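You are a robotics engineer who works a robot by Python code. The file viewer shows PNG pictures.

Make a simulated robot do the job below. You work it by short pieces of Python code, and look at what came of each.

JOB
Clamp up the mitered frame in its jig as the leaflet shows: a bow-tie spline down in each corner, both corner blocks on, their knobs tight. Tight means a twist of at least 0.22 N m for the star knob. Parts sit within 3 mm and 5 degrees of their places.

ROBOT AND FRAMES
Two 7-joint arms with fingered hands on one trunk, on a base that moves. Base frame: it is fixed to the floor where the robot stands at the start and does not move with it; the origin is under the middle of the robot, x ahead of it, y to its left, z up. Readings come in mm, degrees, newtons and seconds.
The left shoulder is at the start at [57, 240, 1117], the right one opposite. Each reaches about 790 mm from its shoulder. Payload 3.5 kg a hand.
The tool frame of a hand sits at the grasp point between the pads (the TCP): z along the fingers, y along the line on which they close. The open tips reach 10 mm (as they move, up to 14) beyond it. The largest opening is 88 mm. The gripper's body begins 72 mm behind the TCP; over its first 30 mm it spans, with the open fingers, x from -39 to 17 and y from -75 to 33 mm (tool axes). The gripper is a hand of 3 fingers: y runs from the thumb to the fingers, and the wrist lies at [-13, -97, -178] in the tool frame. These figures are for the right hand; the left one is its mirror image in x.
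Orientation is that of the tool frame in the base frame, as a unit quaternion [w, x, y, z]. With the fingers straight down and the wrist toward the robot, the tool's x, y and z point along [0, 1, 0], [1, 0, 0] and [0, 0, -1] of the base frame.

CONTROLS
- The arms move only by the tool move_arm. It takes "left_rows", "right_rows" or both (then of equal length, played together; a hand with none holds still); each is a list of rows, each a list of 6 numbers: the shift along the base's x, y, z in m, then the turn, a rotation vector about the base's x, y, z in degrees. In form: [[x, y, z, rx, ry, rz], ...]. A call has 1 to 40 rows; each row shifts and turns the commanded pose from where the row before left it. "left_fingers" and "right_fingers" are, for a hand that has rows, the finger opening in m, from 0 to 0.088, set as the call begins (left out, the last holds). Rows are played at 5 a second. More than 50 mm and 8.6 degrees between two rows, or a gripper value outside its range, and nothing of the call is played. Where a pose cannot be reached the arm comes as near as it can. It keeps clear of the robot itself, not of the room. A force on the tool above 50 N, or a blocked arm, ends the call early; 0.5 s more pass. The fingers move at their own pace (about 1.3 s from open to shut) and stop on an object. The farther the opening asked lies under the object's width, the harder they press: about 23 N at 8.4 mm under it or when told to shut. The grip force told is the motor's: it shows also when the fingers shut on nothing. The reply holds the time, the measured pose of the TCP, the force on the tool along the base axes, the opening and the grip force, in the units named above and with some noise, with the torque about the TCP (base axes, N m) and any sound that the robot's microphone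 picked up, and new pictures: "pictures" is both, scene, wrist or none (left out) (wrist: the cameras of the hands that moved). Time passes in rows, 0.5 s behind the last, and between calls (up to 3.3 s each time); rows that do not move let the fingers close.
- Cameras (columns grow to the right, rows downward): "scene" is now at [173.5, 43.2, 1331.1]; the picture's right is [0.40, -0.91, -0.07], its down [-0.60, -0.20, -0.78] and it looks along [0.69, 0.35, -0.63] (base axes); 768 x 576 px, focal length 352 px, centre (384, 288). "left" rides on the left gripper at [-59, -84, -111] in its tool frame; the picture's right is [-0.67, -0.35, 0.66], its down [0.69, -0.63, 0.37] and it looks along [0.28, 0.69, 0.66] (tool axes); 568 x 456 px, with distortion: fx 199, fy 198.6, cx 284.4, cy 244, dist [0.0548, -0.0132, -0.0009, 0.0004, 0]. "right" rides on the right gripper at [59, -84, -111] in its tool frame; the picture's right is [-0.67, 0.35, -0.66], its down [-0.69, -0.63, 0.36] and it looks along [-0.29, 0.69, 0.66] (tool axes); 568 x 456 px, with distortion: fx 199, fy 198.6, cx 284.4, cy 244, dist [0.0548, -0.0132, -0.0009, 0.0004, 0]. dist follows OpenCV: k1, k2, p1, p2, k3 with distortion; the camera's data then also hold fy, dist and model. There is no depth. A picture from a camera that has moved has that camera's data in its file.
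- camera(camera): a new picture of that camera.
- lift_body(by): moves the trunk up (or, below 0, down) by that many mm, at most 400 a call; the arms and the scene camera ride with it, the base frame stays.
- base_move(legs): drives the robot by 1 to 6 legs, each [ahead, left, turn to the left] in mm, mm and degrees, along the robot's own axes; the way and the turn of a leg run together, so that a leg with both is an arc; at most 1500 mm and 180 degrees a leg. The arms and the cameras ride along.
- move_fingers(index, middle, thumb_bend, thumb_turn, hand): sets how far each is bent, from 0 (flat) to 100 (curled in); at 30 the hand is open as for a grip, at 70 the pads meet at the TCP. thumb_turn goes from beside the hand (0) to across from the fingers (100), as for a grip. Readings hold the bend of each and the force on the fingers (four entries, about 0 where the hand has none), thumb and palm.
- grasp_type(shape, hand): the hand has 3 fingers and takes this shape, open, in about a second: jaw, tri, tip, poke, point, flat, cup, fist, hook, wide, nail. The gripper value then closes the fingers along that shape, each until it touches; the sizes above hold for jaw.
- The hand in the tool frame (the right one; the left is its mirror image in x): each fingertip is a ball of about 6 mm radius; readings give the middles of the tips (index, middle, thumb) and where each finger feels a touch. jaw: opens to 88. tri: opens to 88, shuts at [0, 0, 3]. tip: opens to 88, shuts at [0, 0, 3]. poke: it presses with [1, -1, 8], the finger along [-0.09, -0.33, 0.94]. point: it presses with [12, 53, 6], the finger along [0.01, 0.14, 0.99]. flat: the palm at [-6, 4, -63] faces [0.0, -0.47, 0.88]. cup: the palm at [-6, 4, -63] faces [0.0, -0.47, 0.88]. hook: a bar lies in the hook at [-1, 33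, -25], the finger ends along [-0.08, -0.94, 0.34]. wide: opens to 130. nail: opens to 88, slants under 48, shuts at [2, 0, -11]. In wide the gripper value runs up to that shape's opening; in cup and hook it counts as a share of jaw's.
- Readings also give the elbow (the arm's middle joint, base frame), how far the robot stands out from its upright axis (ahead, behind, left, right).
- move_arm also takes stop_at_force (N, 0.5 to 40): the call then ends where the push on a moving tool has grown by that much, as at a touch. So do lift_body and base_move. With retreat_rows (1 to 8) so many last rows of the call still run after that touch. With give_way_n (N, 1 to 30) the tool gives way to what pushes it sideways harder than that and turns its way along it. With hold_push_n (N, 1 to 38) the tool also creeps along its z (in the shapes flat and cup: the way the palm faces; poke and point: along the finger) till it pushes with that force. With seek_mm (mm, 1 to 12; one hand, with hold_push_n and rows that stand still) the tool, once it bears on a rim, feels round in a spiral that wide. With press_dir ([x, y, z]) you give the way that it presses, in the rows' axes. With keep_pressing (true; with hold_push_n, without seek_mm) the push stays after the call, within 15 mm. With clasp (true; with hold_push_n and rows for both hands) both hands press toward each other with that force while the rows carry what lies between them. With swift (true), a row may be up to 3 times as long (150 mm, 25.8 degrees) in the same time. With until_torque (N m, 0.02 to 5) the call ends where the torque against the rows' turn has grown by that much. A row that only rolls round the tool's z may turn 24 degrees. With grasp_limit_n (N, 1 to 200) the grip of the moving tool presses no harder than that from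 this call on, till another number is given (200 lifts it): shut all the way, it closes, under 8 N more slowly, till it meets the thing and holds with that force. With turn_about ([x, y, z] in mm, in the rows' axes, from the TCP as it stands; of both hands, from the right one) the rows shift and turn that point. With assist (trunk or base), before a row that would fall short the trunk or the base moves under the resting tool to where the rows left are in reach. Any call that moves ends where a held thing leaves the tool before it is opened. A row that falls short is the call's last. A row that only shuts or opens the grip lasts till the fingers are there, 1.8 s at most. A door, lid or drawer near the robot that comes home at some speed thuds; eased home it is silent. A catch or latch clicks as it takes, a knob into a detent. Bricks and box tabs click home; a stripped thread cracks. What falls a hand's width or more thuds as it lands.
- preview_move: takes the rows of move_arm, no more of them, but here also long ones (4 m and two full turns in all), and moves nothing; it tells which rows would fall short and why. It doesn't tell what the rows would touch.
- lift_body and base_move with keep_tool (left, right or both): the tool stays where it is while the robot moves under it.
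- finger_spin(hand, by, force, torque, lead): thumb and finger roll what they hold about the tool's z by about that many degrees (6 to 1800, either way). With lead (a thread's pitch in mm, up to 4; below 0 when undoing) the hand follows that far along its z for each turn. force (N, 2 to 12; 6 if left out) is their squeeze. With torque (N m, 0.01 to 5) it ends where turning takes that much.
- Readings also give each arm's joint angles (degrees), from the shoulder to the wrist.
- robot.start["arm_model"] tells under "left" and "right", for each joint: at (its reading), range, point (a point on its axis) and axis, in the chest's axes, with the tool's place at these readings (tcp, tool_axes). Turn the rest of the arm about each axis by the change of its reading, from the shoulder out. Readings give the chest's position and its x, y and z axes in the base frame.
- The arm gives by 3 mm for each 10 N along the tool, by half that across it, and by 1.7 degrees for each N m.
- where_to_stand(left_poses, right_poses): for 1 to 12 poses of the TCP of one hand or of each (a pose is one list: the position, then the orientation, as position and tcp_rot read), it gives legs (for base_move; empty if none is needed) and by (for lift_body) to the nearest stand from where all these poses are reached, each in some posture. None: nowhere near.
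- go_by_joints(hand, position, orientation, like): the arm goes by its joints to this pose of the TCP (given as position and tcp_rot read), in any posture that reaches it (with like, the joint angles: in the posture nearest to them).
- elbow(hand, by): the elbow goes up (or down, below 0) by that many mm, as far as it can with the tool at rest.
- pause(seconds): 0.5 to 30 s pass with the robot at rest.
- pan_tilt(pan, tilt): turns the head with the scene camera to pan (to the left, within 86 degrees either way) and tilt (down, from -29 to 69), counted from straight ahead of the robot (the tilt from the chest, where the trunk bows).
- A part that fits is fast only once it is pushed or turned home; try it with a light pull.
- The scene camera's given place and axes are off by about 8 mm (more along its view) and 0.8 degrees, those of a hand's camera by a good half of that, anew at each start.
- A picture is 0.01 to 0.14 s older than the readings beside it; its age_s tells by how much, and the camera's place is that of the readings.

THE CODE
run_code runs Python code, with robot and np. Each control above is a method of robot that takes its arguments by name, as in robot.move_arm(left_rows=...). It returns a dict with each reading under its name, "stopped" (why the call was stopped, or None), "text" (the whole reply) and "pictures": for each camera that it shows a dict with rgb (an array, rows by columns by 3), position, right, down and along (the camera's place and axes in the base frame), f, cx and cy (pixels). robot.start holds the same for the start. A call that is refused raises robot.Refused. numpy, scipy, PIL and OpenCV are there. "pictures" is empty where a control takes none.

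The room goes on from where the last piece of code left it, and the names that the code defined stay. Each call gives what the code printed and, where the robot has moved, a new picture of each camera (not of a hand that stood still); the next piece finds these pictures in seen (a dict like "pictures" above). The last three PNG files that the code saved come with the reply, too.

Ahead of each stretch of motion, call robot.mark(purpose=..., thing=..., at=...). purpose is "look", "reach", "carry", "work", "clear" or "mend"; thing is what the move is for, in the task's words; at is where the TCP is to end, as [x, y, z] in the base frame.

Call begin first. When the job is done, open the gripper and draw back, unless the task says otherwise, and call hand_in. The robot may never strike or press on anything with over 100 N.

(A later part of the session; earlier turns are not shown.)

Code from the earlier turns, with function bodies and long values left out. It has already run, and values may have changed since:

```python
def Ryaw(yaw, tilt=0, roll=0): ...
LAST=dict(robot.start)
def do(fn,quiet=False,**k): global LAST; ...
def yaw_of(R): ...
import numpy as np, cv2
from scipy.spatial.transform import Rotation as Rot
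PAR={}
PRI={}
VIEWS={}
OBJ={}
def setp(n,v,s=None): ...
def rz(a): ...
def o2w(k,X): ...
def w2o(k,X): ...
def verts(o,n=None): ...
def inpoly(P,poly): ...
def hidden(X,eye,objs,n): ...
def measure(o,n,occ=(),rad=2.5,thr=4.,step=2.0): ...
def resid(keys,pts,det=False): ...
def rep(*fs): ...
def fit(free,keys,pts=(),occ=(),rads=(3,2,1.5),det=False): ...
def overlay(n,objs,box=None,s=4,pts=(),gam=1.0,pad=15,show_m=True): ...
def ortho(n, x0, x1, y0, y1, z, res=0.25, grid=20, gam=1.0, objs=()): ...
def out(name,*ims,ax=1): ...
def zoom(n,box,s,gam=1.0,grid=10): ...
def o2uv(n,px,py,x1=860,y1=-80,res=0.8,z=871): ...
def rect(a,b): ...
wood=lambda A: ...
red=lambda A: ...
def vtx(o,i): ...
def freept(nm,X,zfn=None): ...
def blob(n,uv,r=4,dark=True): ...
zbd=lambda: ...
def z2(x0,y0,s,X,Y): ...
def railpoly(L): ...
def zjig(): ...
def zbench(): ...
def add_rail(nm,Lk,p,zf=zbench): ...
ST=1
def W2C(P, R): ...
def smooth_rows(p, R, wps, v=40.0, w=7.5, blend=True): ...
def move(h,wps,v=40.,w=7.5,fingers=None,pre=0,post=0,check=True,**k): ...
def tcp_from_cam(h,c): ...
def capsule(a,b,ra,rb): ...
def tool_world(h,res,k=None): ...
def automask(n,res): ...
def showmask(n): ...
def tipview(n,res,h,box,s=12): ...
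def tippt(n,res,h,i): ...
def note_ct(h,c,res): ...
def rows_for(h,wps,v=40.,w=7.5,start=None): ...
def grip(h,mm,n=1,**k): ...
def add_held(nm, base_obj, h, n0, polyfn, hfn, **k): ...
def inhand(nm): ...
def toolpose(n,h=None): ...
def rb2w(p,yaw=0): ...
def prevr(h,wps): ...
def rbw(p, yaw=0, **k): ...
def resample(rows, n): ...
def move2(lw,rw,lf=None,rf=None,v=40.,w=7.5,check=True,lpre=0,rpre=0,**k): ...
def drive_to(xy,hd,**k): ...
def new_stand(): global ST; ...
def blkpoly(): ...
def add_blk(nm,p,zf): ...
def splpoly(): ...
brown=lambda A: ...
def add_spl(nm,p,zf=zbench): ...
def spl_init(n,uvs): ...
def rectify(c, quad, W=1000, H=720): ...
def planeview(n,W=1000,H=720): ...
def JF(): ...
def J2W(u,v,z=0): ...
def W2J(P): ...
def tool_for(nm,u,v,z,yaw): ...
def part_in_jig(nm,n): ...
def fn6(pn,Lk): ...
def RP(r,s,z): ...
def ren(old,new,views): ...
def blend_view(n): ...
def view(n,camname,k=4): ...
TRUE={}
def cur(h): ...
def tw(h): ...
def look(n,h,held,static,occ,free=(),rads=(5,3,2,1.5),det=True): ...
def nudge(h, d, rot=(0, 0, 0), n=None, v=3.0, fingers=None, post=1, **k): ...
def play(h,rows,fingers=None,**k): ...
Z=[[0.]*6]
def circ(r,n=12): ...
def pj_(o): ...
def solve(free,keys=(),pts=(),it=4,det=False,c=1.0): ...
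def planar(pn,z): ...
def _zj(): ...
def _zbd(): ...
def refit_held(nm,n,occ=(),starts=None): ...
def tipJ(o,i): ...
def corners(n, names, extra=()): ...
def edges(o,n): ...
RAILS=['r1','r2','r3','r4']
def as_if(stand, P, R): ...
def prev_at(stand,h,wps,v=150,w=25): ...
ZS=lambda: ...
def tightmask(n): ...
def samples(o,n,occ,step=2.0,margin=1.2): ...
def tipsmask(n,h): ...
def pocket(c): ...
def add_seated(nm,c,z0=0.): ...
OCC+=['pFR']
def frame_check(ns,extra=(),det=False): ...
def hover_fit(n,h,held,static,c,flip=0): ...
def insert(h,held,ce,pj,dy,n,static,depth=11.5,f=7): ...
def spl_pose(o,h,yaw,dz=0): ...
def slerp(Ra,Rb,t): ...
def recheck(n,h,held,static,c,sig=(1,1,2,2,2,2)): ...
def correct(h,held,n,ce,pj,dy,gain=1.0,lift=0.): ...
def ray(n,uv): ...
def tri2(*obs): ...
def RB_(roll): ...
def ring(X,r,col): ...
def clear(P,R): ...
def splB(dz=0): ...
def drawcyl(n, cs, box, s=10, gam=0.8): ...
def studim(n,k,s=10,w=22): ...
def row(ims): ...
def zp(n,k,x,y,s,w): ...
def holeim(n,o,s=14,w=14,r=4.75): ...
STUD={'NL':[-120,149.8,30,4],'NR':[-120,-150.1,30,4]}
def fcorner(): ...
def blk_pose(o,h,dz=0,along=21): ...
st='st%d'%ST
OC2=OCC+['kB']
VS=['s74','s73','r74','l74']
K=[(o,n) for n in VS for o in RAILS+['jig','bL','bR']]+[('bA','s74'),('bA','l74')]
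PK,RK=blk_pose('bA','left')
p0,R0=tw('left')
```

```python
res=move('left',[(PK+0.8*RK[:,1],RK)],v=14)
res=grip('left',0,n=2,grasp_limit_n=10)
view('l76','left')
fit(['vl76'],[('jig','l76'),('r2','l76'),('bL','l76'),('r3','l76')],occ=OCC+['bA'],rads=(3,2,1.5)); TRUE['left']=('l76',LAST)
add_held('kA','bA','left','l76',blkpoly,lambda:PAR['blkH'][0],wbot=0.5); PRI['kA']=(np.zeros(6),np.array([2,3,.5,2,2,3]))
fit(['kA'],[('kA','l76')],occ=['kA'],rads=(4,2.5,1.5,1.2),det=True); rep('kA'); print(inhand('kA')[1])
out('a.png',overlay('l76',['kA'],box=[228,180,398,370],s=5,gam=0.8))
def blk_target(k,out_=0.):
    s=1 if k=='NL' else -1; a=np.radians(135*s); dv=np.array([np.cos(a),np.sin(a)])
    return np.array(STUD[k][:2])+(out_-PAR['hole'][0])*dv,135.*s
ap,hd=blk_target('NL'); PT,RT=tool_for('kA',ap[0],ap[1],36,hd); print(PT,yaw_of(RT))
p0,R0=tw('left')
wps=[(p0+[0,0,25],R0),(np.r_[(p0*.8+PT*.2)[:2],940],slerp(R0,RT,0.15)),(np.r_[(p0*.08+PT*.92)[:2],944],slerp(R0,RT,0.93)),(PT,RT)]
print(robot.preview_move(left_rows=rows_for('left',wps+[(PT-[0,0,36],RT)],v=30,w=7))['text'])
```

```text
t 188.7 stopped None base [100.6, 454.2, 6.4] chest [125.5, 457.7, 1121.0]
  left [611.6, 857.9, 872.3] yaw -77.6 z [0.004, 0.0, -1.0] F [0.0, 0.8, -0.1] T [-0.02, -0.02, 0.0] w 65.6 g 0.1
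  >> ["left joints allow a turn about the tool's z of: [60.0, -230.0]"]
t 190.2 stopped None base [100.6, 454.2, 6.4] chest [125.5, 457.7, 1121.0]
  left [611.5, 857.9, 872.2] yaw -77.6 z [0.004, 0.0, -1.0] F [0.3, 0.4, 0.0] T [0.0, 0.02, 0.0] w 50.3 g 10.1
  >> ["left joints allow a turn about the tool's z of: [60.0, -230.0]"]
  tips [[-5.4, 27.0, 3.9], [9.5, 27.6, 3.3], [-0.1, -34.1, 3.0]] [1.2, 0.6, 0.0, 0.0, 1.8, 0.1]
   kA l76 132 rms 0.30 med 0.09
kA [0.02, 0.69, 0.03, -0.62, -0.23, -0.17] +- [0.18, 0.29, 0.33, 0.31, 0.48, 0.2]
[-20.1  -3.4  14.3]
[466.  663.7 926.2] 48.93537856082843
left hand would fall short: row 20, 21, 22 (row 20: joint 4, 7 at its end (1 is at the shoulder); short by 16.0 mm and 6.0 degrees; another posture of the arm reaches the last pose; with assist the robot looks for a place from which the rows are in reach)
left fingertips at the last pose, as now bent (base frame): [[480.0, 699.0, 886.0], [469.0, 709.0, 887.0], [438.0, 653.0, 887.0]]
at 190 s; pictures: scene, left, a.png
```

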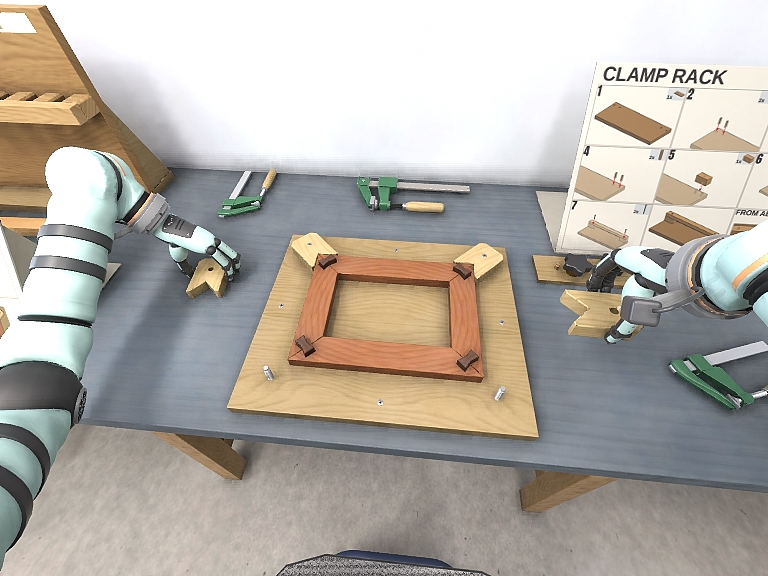

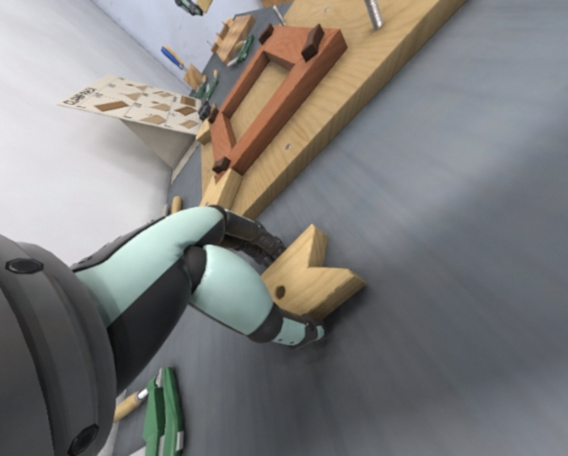

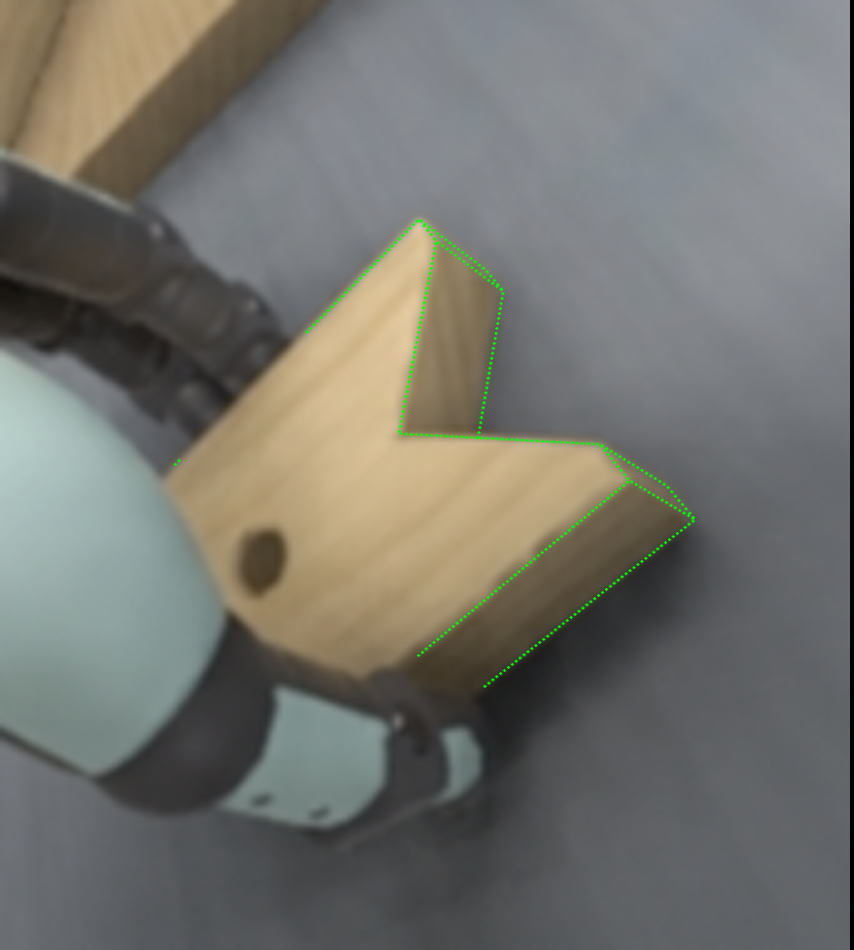

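```python
apR,hdR=blk_target('NR'); PTr,RTr=tool_for('kB',apR[0],apR[1],36,hdR); pr,Rr=tw('right')
def prev_rel(stand,h,wps):
    # start pose rides with the robot; the targets are seen from the planned stand
    rows=rows_for(h,[as_if(stand,*x) for x in wps],v=40,w=7.5); return robot.preview_move(**{h+'_rows':rows})['text'].split('\n')[0][:150]
for st_ in [(97,455,3.8),(60,455,3.8),(40,455,3.8),(20,455,3.8),(40,490,3.8),(40,520,3.8),(60,455,12),(10,510,3.8)]:
    a=prev_rel(st_,'left',[(np.r_[(p0*.5+PT*.5)[:2],944],slerp(R0,RT,0.5)),(PT+[0,0,10],RT),(PT,Ryaw(53)),(PT-[0,0,36],Ryaw(53))])
    b=prev_rel(st_,'right',[(PTr+[0,0,20],RTr),(PTr,Ryaw(-45)),(PTr-[0,0,36],Ryaw(-45))])
    c=prev_rel(st_,'right',[(np.array([744,162,920.]),Ryaw(0)),(np.array([744,162,885.]),Ryaw(0))])
    print(st_,'\n  L',a,'\n  R',b,'\n  K',c)
```

```text
(97, 455, 3.8) 
  L left hand would fall short: row 17, 18, 19, 20 (row 17: joint 4, 7 at its end (1 is at the shoulder); short by 4.0 mm and 2.0 degrees; another posture 
  R right hand would fall short: row 9 (row 9: the arm would meet the robot's body; short by 19.0 mm and 0.0 degrees; the last pose is in reach with the t 
  K every row is in reach
(60, 455, 3.8) 
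  L left hand would fall short: row 20 (row 20: joint 3, 7 at its end (1 is at the shoulder); short by 22.0 mm and 1.0 degrees; another posture of the arm 
  R every row is in reach 
  K every row is in reach
(40, 455, 3.8) 
  L every row is in reach 
  R every row is in reach 
  K every row is in reach
(20, 455, 3.8) 
  L every row is in reach 
  R every row is in reach 
  K every row is in reach
(40, 490, 3.8) 
  L every row is in reach 
  R every row is in reach 
  K every row is in reach
(40, 520, 3.8) 
  L every row is in reach 
  R right hand would fall short: row 9 (row 9: joint 3, 7 at its end (1 is at the shoulder); short by 11.0 mm and 1.0 degrees; another posture of the arm  
  K every row is in reach
(60, 455, 12) 
  L every row is in reach 
  R right hand would fall short: row 9, 10 (row 9: joint 3, 7 at its end (1 is at the shoulder); short by 21.0 mm and 2.0 degrees; another posture of the  
  K every row is in reach
(10, 510, 3.8) 
  L every row is in reach 
  R every row is in reach 
  K every row is in reach
at 190 s; pictures: scene
```

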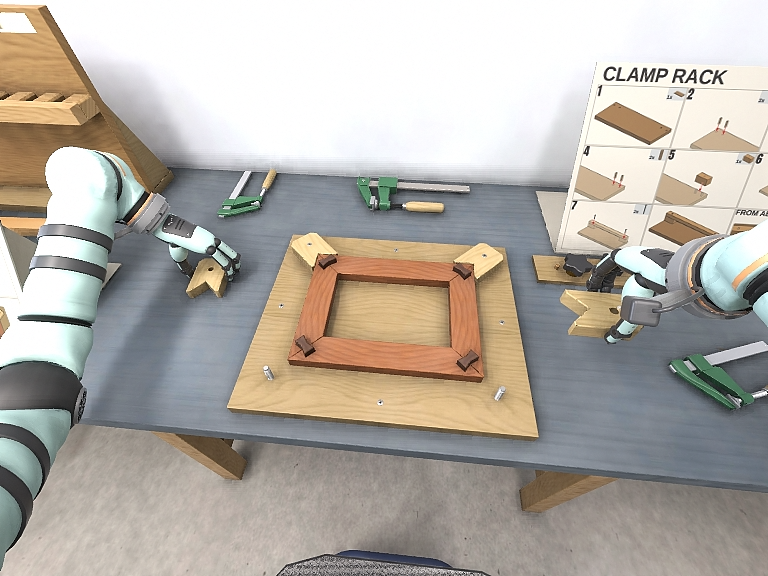

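```python
bx,by,bh=LAST['robot x, y, heading']; b0=o2w(ST,[bx,by,0]); h0=bh+PAR['st%d'%ST][2]; print(b0,h0)
sh=rz(h0)@np.array([72.,0,0]); Q=PT+sh+[0,0,16]
robot.mark(purpose="carry",thing="corner block",at=list(w2o(ST,PT-[0,0,36])))
res=move('left',[(p0+[0,0,25],R0),(np.r_[(p0*.8+Q*.2)[:2],938],slerp(R0,RT,0.15)),(Q,RT)],v=30,w=7,pre=1)
assert res is not None and res['stopped'] is None
print(LAST['left_finger forces'],LAST['left_fingertips'])
res=do('base_move',legs=[[-72,0,0]]); new_stand()
view('s77','scene'); view('l77','left'); view('r77','right'); VIEWS['s77']['mate']={'left':'l77','right':'r77'}
out('a.png',overlay('l77',RAILS+['jig','bL','bR','kA'],box=[0,0,568,456],s=2,gam=0.9))
out('b.png',overlay('s77',RAILS+['jig','bL','bR','kA'],box=[150,180,600,460],s=3,gam=0.9))
```

```text
[ 99.3 450.8   0. ] 4.222562380872549
t 195.3 stopped None base [100.5, 454.2, 6.4] chest [125.5, 457.7, 1120.9]
  left [530.6, 689.4, 942.4] yaw 51.2 z [-0.013, -0.008, -1.0] F [-0.4, -0.3, -0.1] T [0.01, 0.0, 0.0] w 46.3 g 9.9
  >> ["left joints allow a turn about the tool's z of: [180.0, 0.0]"]
[5.7, 3.8, 0.1, 0.0, 9.5, 0.1] [[-5.6, 26.6, 2.7], [8.7, 26.4, 2.7], [0.1, -32.6, 2.7]]
t 196.9 stopped None base [26.4, 444.6, 6.2] chest [52.9, 449.7, 1120.6]
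  left [458.2, 681.3, 942.1] yaw 51.0 z [-0.015, -0.007, -1.0] F [1.2, -0.6, -0.5] T [-0.01, -0.04, 0.06] w 46.3 g 9.8
  right [485.3, 282.8, 991.1] yaw 6.3 z [-0.004, -0.004, -1.0] F [-0.3, 0.0, 0.1] T [-0.03, 0.05, -0.01] w 46.8 g 10.3
at 197 s; pictures: scene, right, left, a.png, b.png
```

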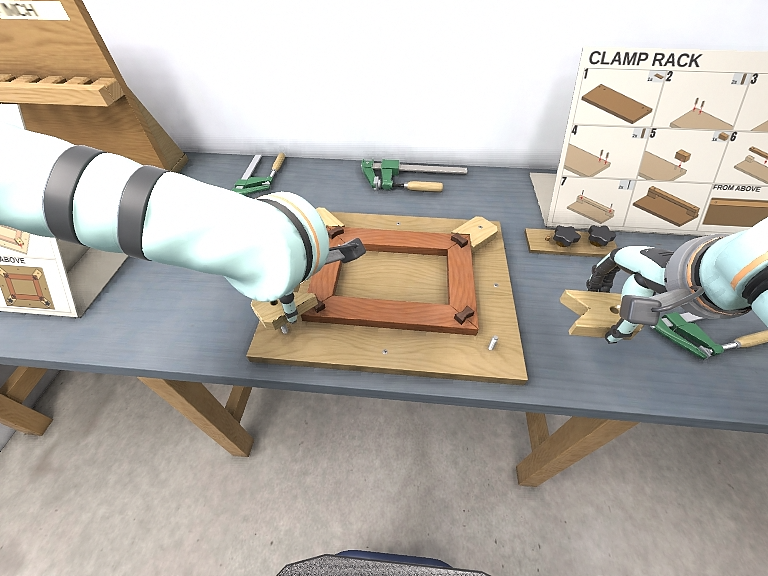

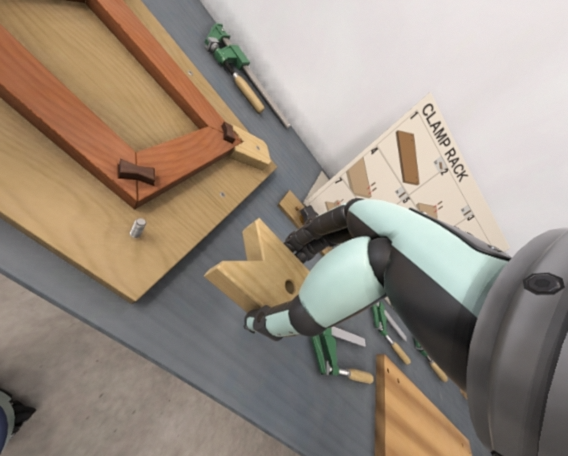

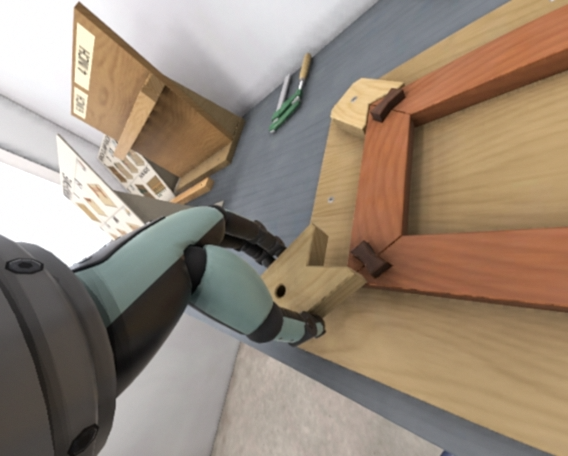

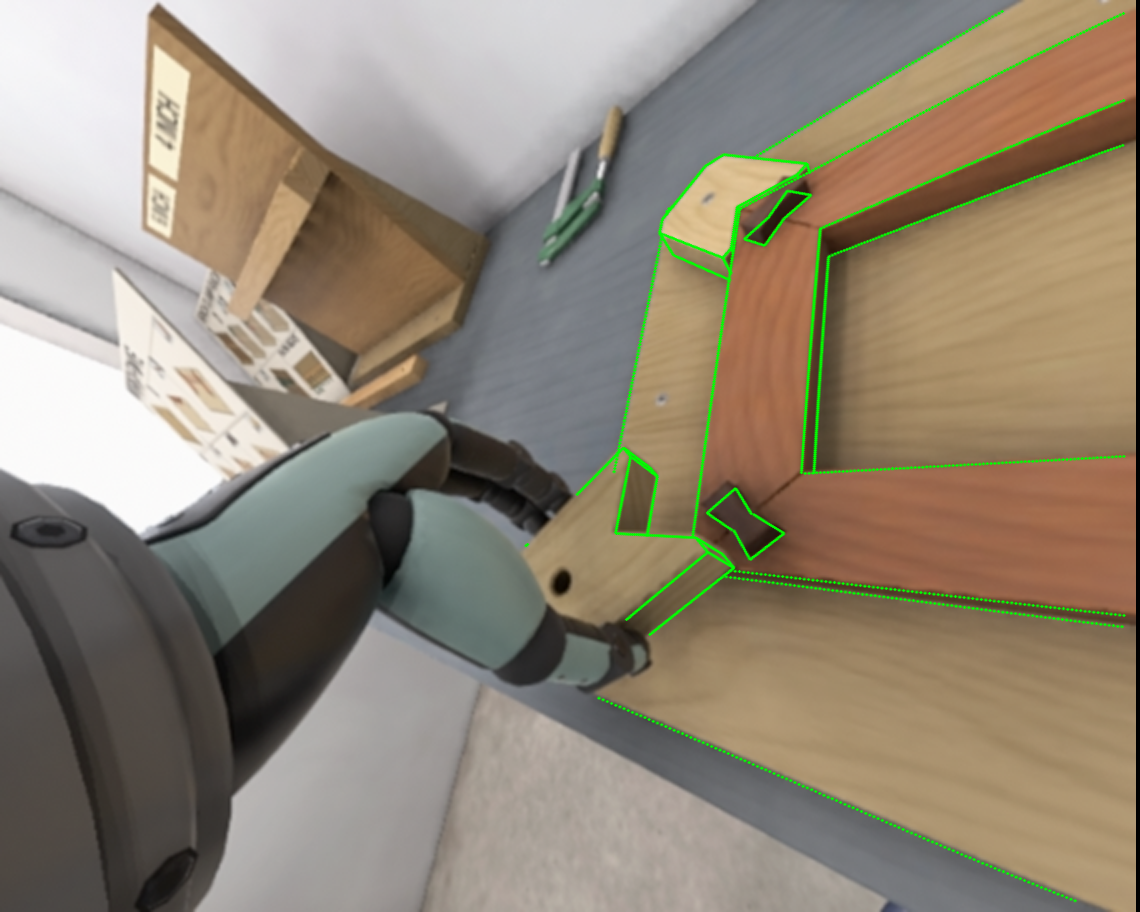

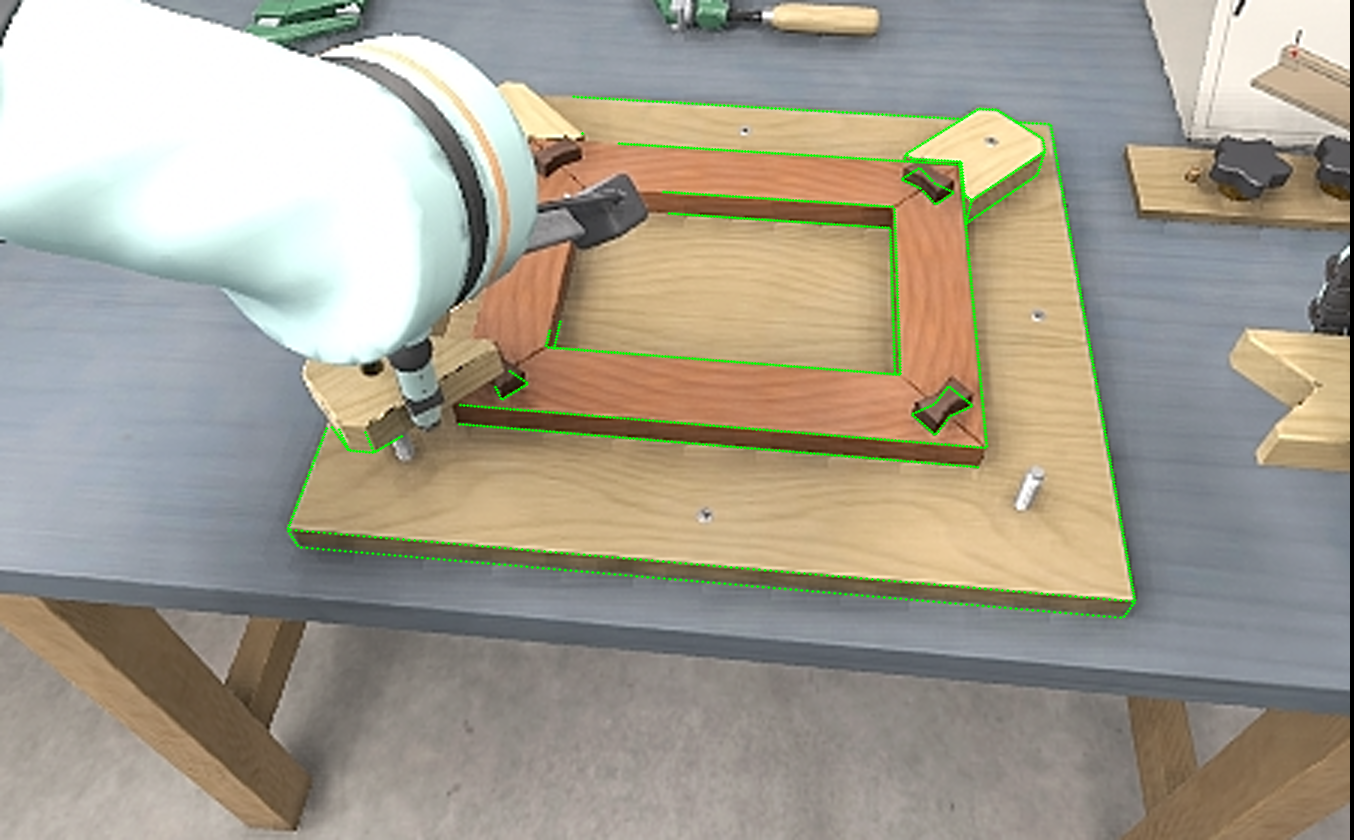

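```python
st='st%d'%ST; OC2=OCC+['kA','kB']
ARM=[(150,170),(330,190),(332,245),(366,235),(368,255),(330,266),(305,288),(299,322),(285,324),(280,302),(255,303),(222,277),(150,262)]
VIEWS['s77']['mask_tips']=[ARM]; VIEWS['s77']['mask']=list(VIEWS['s77']['mask'])+[ARM]
VS=['s77','l77','r77']
K=[(o,n) for n in VS for o in RAILS+['jig','bL','bR']]
fit([st]+['v'+n for n in VS],K,occ=OC2,rads=(2.5,1.5,1.2)); rep(st,*['v'+n for n in VS])
PRI['kA']=(PAR['kA'].copy(),np.array([2,2,1,2,2,2.]))
fit(['kA'],[('kA','l77')],occ=['kA'],rads=(3,1.5,1.2),det=True); rep('kA')
def blk_state(held,n,k):
    poly,hh,R,t=OBJ[held]['fn'](n); hb=W2J(t+R@[PAR['hole'][0],0,-PAR['gz'][0]]); pj=part_in_jig(held,n); ap,hd=blk_target(k)
    print('hole bottom',hb.round(2).tolist(),'to stud',(np.array(STUD[k][:2])-hb[:2]).round(2).tolist(),'apex',pj[:3].round(2).tolist(),'dyaw',round((hd-pj[3]+180)%360-180,2),'pitch,roll',pj[4:].round(2).tolist()); return hb,pj
blk_state('kA','l77','NL')
fit(['kA'],[('kA','l77'),('kA','s77')],occ=['kA'],rads=(1.5,1.2),det=True); rep('kA'); blk_state('kA','l77','NL')
TRUE['left']=('l77',LAST)
out('a.png',overlay('l77',['kA'],box=[240,205,380,340],s=6,gam=0.8),overlay('s77',['kA'],box=[240,280,330,345],s=8,gam=0.8))
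row([holeim('l77','kA',20,10),holeim('r77','kB',20,10),studim('s77','NL',12,16)]).save('b.png')
```

```text
st8 [-2.57, -0.09, -2.22] +- [0.32, 0.53, 0.05]
vs77 [0.11, -0.24, -0.35, 0.04, 0.04, -0.05] +- [0.35, 0.31, 0.28, 0.03, 0.04, 0.04]
vl77 [-0.14, -0.29, -0.73, 0.06, -0.08, 0.02] +- [0.3, 0.33, 0.29, 0.04, 0.05, 0.04]
vr77 [-0.05, -0.71, -0.58, 0.04, 0.16, -0.0] +- [0.34, 0.36, 0.31, 0.05, 0.06, 0.05]
   kA l77 124 rms 0.49 med 0.41
kA [-0.93, 0.24, 0.3, 0.41, 1.31, 0.24] +- [0.16, 0.43, 0.5, 0.42, 0.47, 0.21]
hole bottom [-119.95, 149.85, 51.27] to stud [-0.05, -0.05] apex [-100.05, 130.18, 52.81] dyaw -0.29 pitch,roll [1.06, 1.15]
   kA l77 133 rms 0.50 med 0.36
   kA s77 64 rms 0.41 med 0.24
kA [-1.01, 0.26, 0.33, 1.07, 1.45, 0.26] +- [0.13, 0.3, 0.33, 0.29, 0.35, 0.2]
hole bottom [-119.92, 149.76, 51.24] to stud [-0.08, 0.04] apex [-100.01, 130.12, 52.84] dyaw -0.32 pitch,roll [1.21, 1.81]
at 197 s; pictures: a.png, b.png
```

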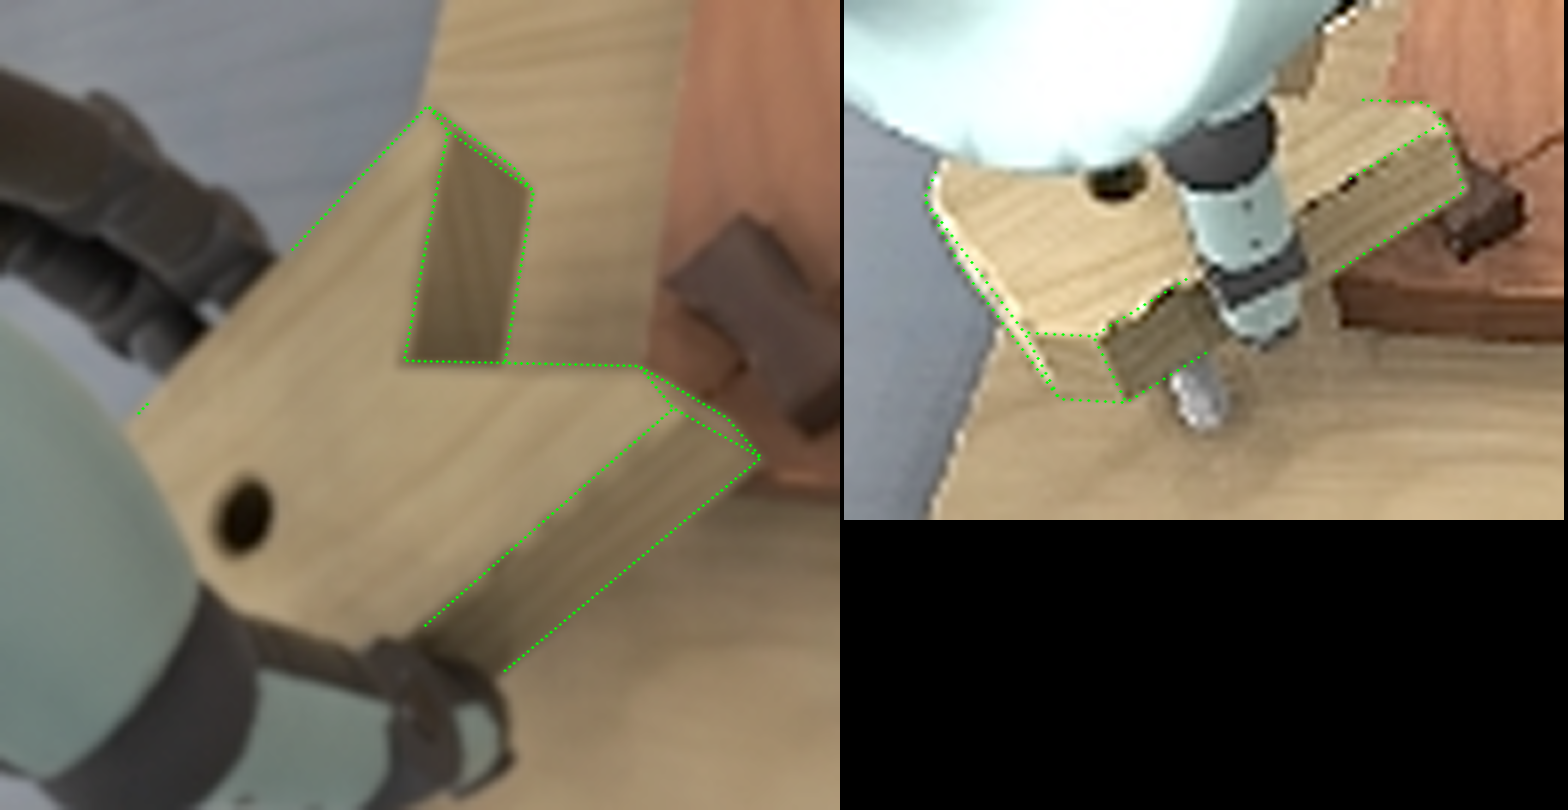

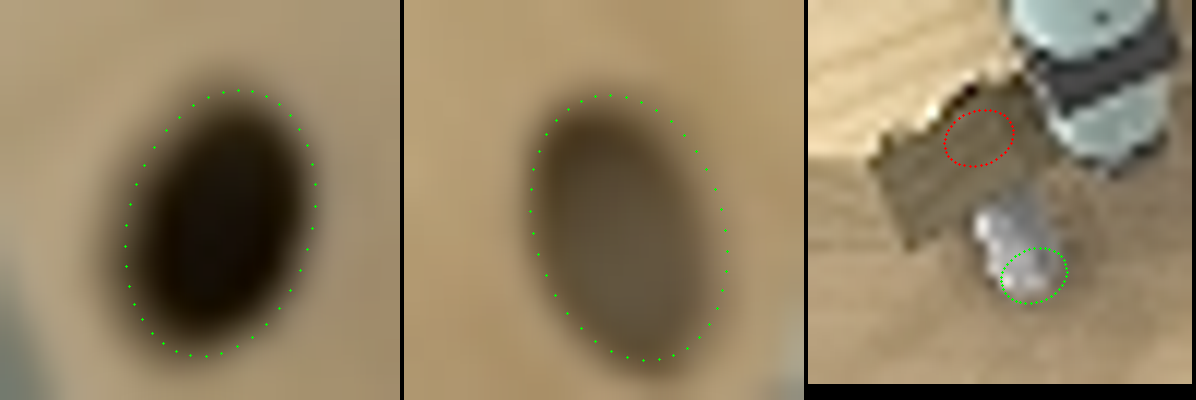

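```python
def blk_corr(h,held,n,k,z,out_=0.,gain=1.):
    poly,hh,R,t=OBJ[held]['fn'](n); P,Rt=toolpose(n,h); Rj=rz(PAR['jig'][2]); ap,hd=blk_target(k,out_)
    w=Rot.from_matrix(rz(PAR['jig'][2]+hd)@R.T).as_rotvec()*gain; Q=Rot.from_rotvec(w).as_matrix()
    hb=t+R@[PAR['hole'][0],0,-PAR['gz'][0]]; a=np.radians(hd); tg=J2W(*(np.array(STUD[k][:2])+out_*np.array([np.cos(a),np.sin(a)])),z)
    return Rj.T@(tg+Q@(P-hb)-P),Rj.T@np.degrees(w)
d,w=blk_corr('left','kA','l77','NL',34,out_=0.2,gain=0.85); print(d,w)
rows=nudge('left',d,w,n=4)+nudge('left',[0,0,-12.5],v=2.1)
print(robot.preview_move(left_rows=rows+nudge('left',[0,0,-22],v=5))['text'].split('\n')[0])
res=play('left',rows,stop_at_force=5)
STB=['r1','r2','r3','jig','bL']
def blk_look(n,h,held,k,static):
    view(n,h); fit(['v'+n],[(o,n) for o in static],occ=OCC+[held],rads=(3,1.5,1.2)); TRUE[h]=(n,LAST)
    PRI[held]=(PAR[held].copy(),np.array([1,.7,1,1,2,1.])); fit([held],[(held,n)],occ=OCC+[held],rads=(3,1.5,1.2),det=True); rep(held); r=blk_state(held,n,k)
    bx=[250,200,400,340] if h=='left' else [168,200,318,340]
    out('a.png',overlay(n,[held]+static,box=bx,s=5,gam=0.8),zoom(n,bx,5,gam=0.8)); return r
blk_look('l78','left','kA','NL',STB)
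```

```text
[ -0.3  -0.3 -17.3] [ 1.8 -0.4 -0.3]
every row is in reach
t 200.0 stopped None base [26.7, 444.7, 6.2] chest [54.0, 449.7, 1123.2]
  left [459.2, 681.5, 912.0] yaw 51.1 z [-0.014, 0.022, -1.0] F [0.3, -0.1, -0.5] T [-0.02, -0.01, -0.01] w 46.3 g 10.4
  >> ["left joints allow a turn about the tool's z of: [90.0, 0.0]"]
  ff [5.8, 3.9, 0.0, 0.0, 9.7, 0.0] mean None
   kA l78 141 rms 0.45 med 0.35
kA [-1.03, 0.73, 0.59, 1.61, 1.56, -0.2] +- [0.16, 0.33, 0.4, 0.3, 0.49, 0.21]
hole bottom [-119.51, 150.15, 20.62] to stud [-0.49, -0.35] apex [-99.75, 130.32, 21.81] dyaw 0.14 pitch,roll [0.34, 1.13]
at 200 s; pictures: scene, left, a.png
```

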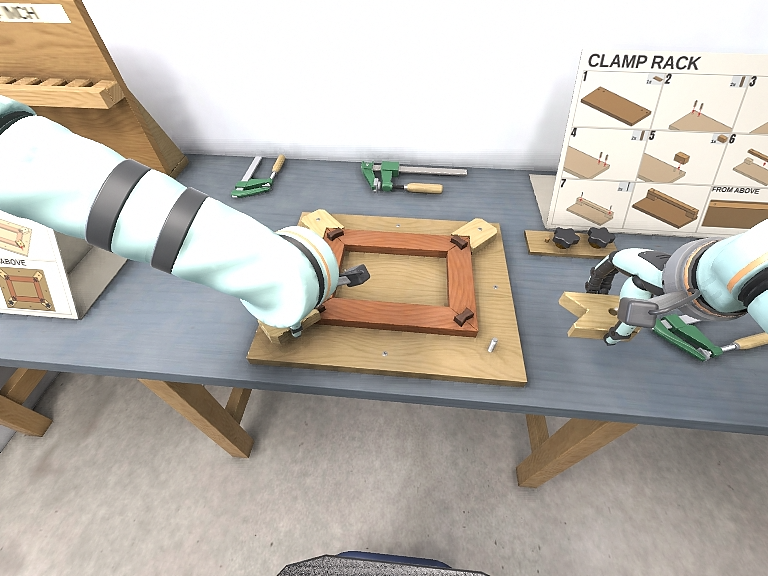

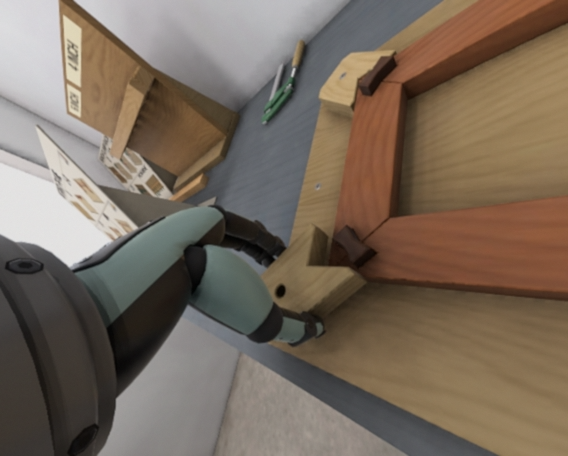

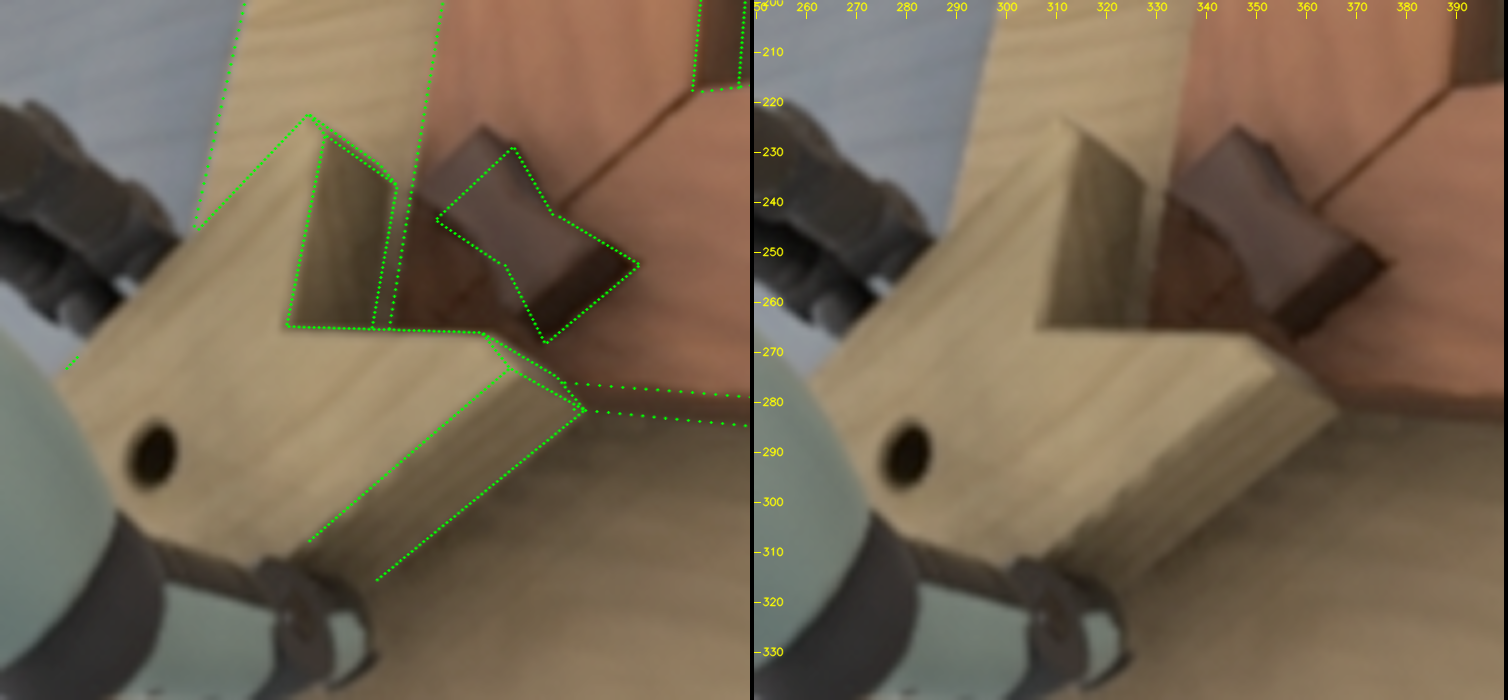

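```python
rows=nudge('left',[-0.7,-0.05,-1],n=1)+nudge('left',[0,0,-5],v=1.7)+nudge('left',[0,0,-12],v=3)+nudge('left',[0,0,-4.5],v=1.5)
res=play('left',rows,stop_at_force=4)
blk_look('l79','left','kA','NL',STB)
```

```text
t 202.9 stopped stopped in row 11 (left hand): the force on the tool changed by as much as was asked; the commanded pose now lies on the row's line, as far along as the tool got base [26.7, 444.7, 6.2] chest [54.0, 449.4, 1123.4]
  left [458.7, 681.8, 890.8] yaw 51.1 z [-0.014, 0.022, -1.0] F [1.4, -0.1, 1.0] T [0.02, 0.0, -0.01] w 46.3 g 9.2
  >> ["left joints allow a turn about the tool's z of: [90.0, 0.0]", "stopped in row 11 (left hand): the force on the tool changed by as much as was asked; the commanded pose now lies on the row's line, as far along as the tool got"]
  ff [5.8, 3.8, 0.0, 0.1, 9.8, 0.0] mean None
   kA l79 86 rms 0.32 med 0.18
kA [-0.16, 0.43, 0.79, 2.01, 1.56, -0.1] +- [0.3, 0.47, 0.52, 0.42, 0.66, 0.35]
hole bottom [-120.8, 150.91, -0.91] to stud [0.8, -1.11] apex [-101.02, 131.1, 0.27] dyaw 0.08 pitch,roll [0.33, 1.53]
at 203 s; pictures: scene, left, a.png
```

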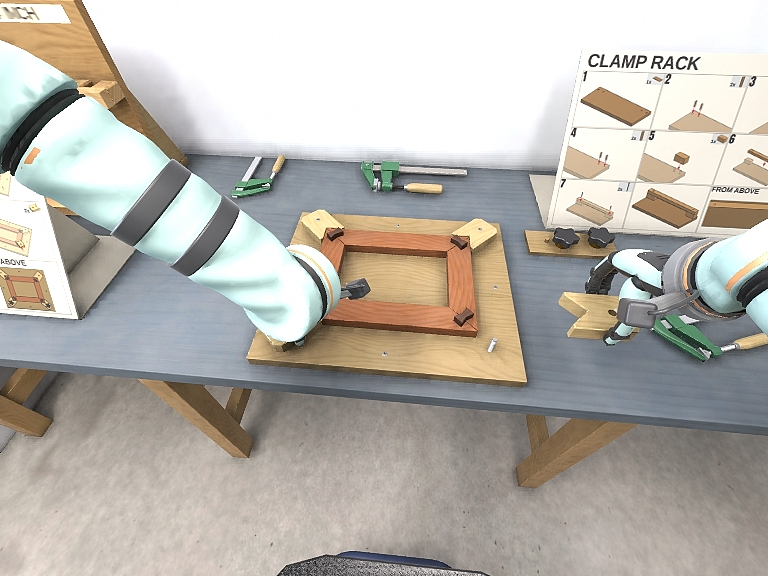

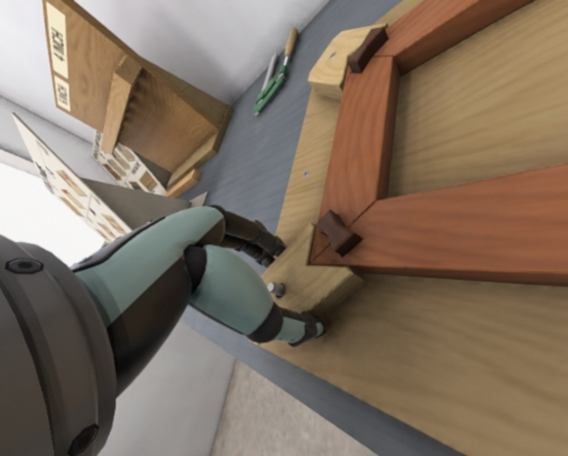

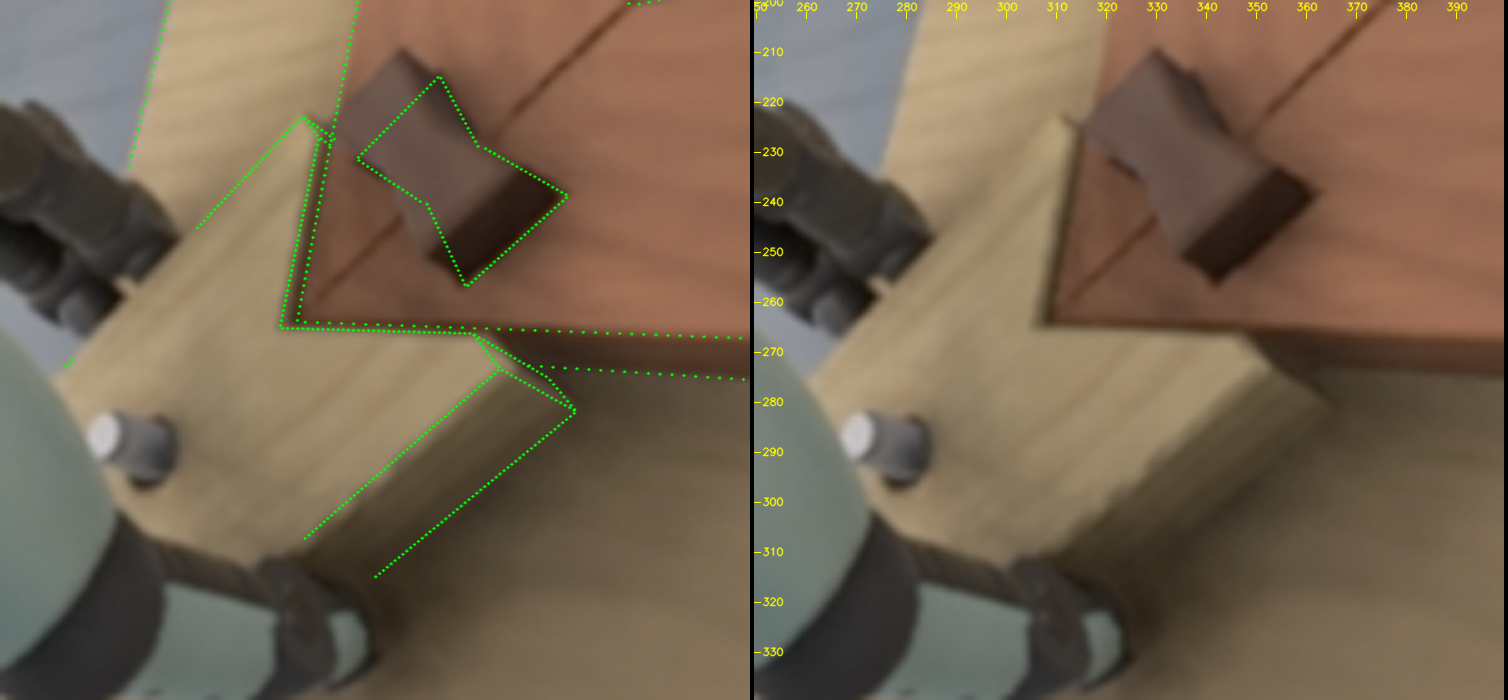

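```python
res=play('left',nudge('left',[0.9,-0.5,0],n=1))
robot.mark(purpose="clear",thing="corner block",at=list(np.array(LAST['left_position'])+[0,0,38]))
res=play('left',Z*2+nudge('left',[0,0,38],n=3),fingers=63)
setp('qL',[-100.3,130.3,135,0],[1.5,1.5,2,1.5])
def placed_block(nm): OBJ[nm]=dict(OBJ['bA']); OBJ[nm]['fn']=lambda n:(blkpoly(),PAR['blkH'][0],rz(PAR[nm][2]+PAR['jig'][2]),J2W(PAR[nm][0],PAR[nm][1],PAR[nm][3]+PAR['gz'][0]))
placed_block('qL'); OCC.append('qL')
view('l80','left'); fit(['vl80'],[(o,'l80') for o in STB],occ=OCC,rads=(3,1.5,1.2)); TRUE['left']=('l80',LAST)
fit(['qL'],[('qL','l80')],occ=OCC,rads=(3,1.5,1.2),det=True); rep('qL')
out('a.png',overlay('l80',['qL']+STB,box=[270,210,420,350],s=5,gam=0.8),zoom('l80',[270,210,420,350],5,gam=0.8))
def spheres(h,P,R,block=False):
    s=1 if h=='right' else -1
    L=[((0,-38,-5),10),((0,38,-5),12),((-5*s,48,-30),16),((-5*s,25,-62),24),((-5*s,-35,-45),20),((-10*s,-25,-88),32),((-13*s,-55,-110),37),((-13*s,-97,-178),48),((59*s,-84,-111),24),((25*s,-72,-115),14)]
    if block: L+=[((x*s,y,4),16) for x in (28,0,-24) for y in (-16,14)]
    return [(P+R@np.array(c,float),r) for c,r in L]
def gap(A,B): return min(np.linalg.norm(a-b)-r-q for a,r in A for b,q in B)
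pr,Rr=tw('right'); cNR=pocket('NR')[0]; dg=np.array([1,1,0])/2**.5
def push_pose(yaw,back=17,z=30):
    R=Ryaw(yaw); th=J2W(*(np.r_[cNR[:2],z]-back*dg)); return th-R@[0,-38,0],R
print(LAST['left_fingertips'],pr)
for yaw in (-30,-10,5,20,49):
    P,R=push_pose(yaw); print(yaw,P.round(),[round(gap(spheres('left',P,R),spheres('right',pr+[0,-dy_,0],Rr,True))) for dy_ in (0,40,80)],round(gap(spheres('left',P+[0,0,25],R),spheres('right',pr,Rr,True))))
```

```text
t 203.4 stopped None base [26.7, 444.7, 6.2] chest [53.8, 449.6, 1123.4]
  left [458.8, 681.6, 890.7] yaw 51.1 z [-0.014, 0.022, -1.0] F [0.3, 1.8, 0.9] T [0.01, 0.01, -0.01] w 46.3 g 10.5
  >> ["left joints allow a turn about the tool's z of: [90.0, 0.0]"]
  ff [6.3, 4.1, 0.1, 0.0, 9.2, 0.1] mean None
t 205.6 stopped None base [26.7, 444.7, 6.2] chest [53.7, 449.5, 1123.4]
  left [457.6, 680.8, 927.8] yaw 51.1 z [-0.014, 0.022, -1.0] F [-0.4, -0.1, -0.5] T [-0.01, 0.0, -0.02] w 64.0 g 0.2
  >> ["left joints allow a turn about the tool's z of: [80.0, -40.0]"]
  ff [0.0, 0.0, 0.0, 0.0, 0.0, 0.0] mean None
   qL l80 127 rms 0.37 med 0.19
qL [-100.87, 130.52, 135.59, -0.2] +- [0.1, 0.21, 0.18, 0.34]
[[-5.1, 37.0, 3.7], [8.9, 37.6, 3.4], [-0.4, -38.1, 2.9]] [477.1 265.3 990.5]
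-30 [536. 377. 906.] [46, 83, 113] 41
-10 [540. 390. 906.] [23, 59, 98] 38
5 [541. 399. 906.] [11, 47, 85] 29
20 [539. 409. 906.] [4, 38, 75] 16
49 [528. 425. 906.] [7, 34, 67] 5
at 206 s; pictures: scene, left, a.png
```

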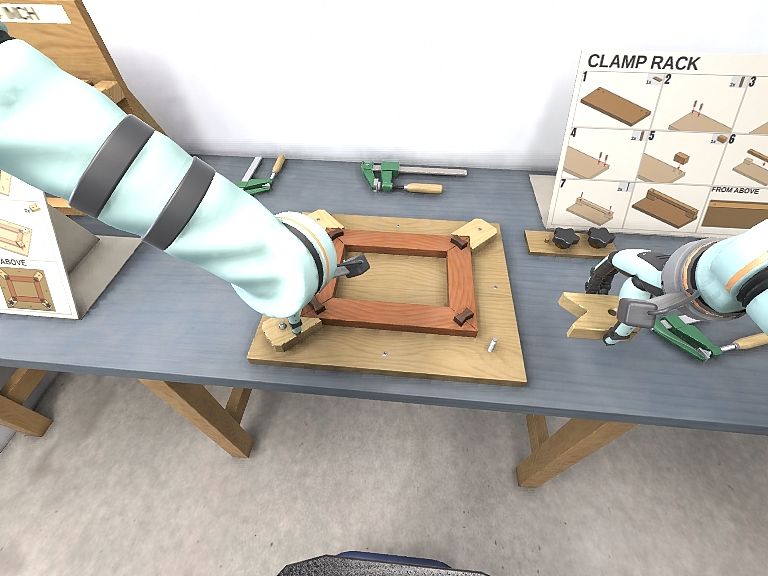

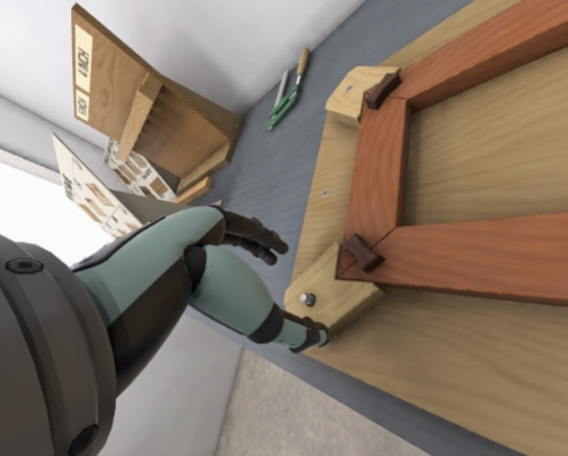

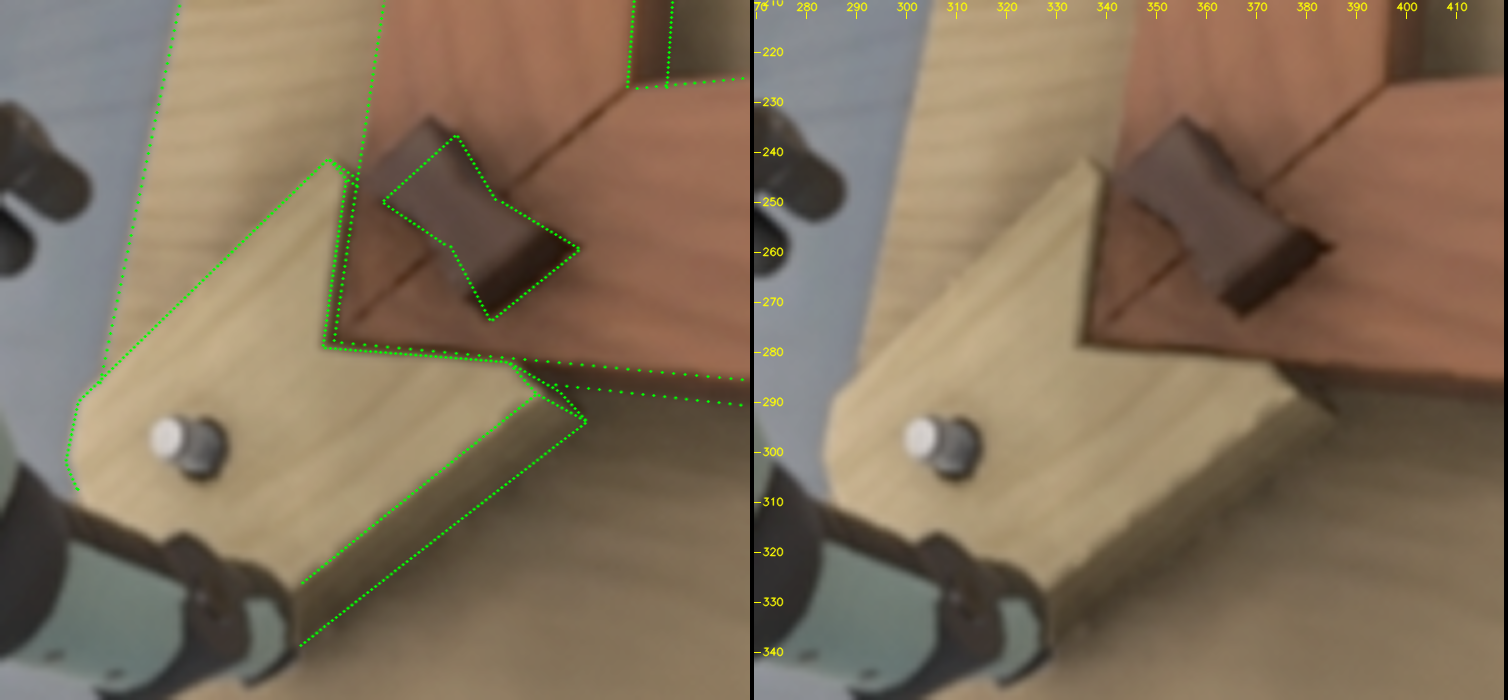

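```python
P,R=push_pose(-20,back=19,z=30.5); p0,R0=tw('left')
robot.mark(purpose="reach",thing="mitered frame",at=list(w2o(ST,P)))
wps=[(np.r_[(p0*.8+P*.2)[:2],936],slerp(R0,R,0.25)),(np.r_[(p0*.1+P*.9)[:2],934],slerp(R0,R,0.95)),(P+[0,0,12],R)]
print([round(gap(spheres('left',a,b),spheres('right',pr,Rr,True))) for a,b in wps])
res=move('left',wps,v=34,w=7.5)
view('l81','left'); view('r81','right'); view('s81','scene')
out('a.png',overlay('l81',['r3','r4','r1','jig','pNR','bR'],box=[150,100,500,456],s=3,gam=0.8))
out('b.png',overlay('r81',['r3','r4','r1','jig','pNR','bR'],box=[60,90,260,260],s=5,gam=0.8))
```

```text
[159, 44, 39]
t 208.4 stopped None base [26.7, 444.7, 6.2] chest [54.6, 448.4, 1122.4]
  left [541.2, 400.7, 918.4] yaw -17.9 z [0.006, -0.001, -1.0] F [0.1, -0.3, 0.3] T [0.01, 0.0, -0.01] w 64.0 g 0.0
  >> ["left joints allow a turn about the tool's z of: [120.0, -50.0]"]
at 208 s; pictures: scene, left, a.png, b.png
```

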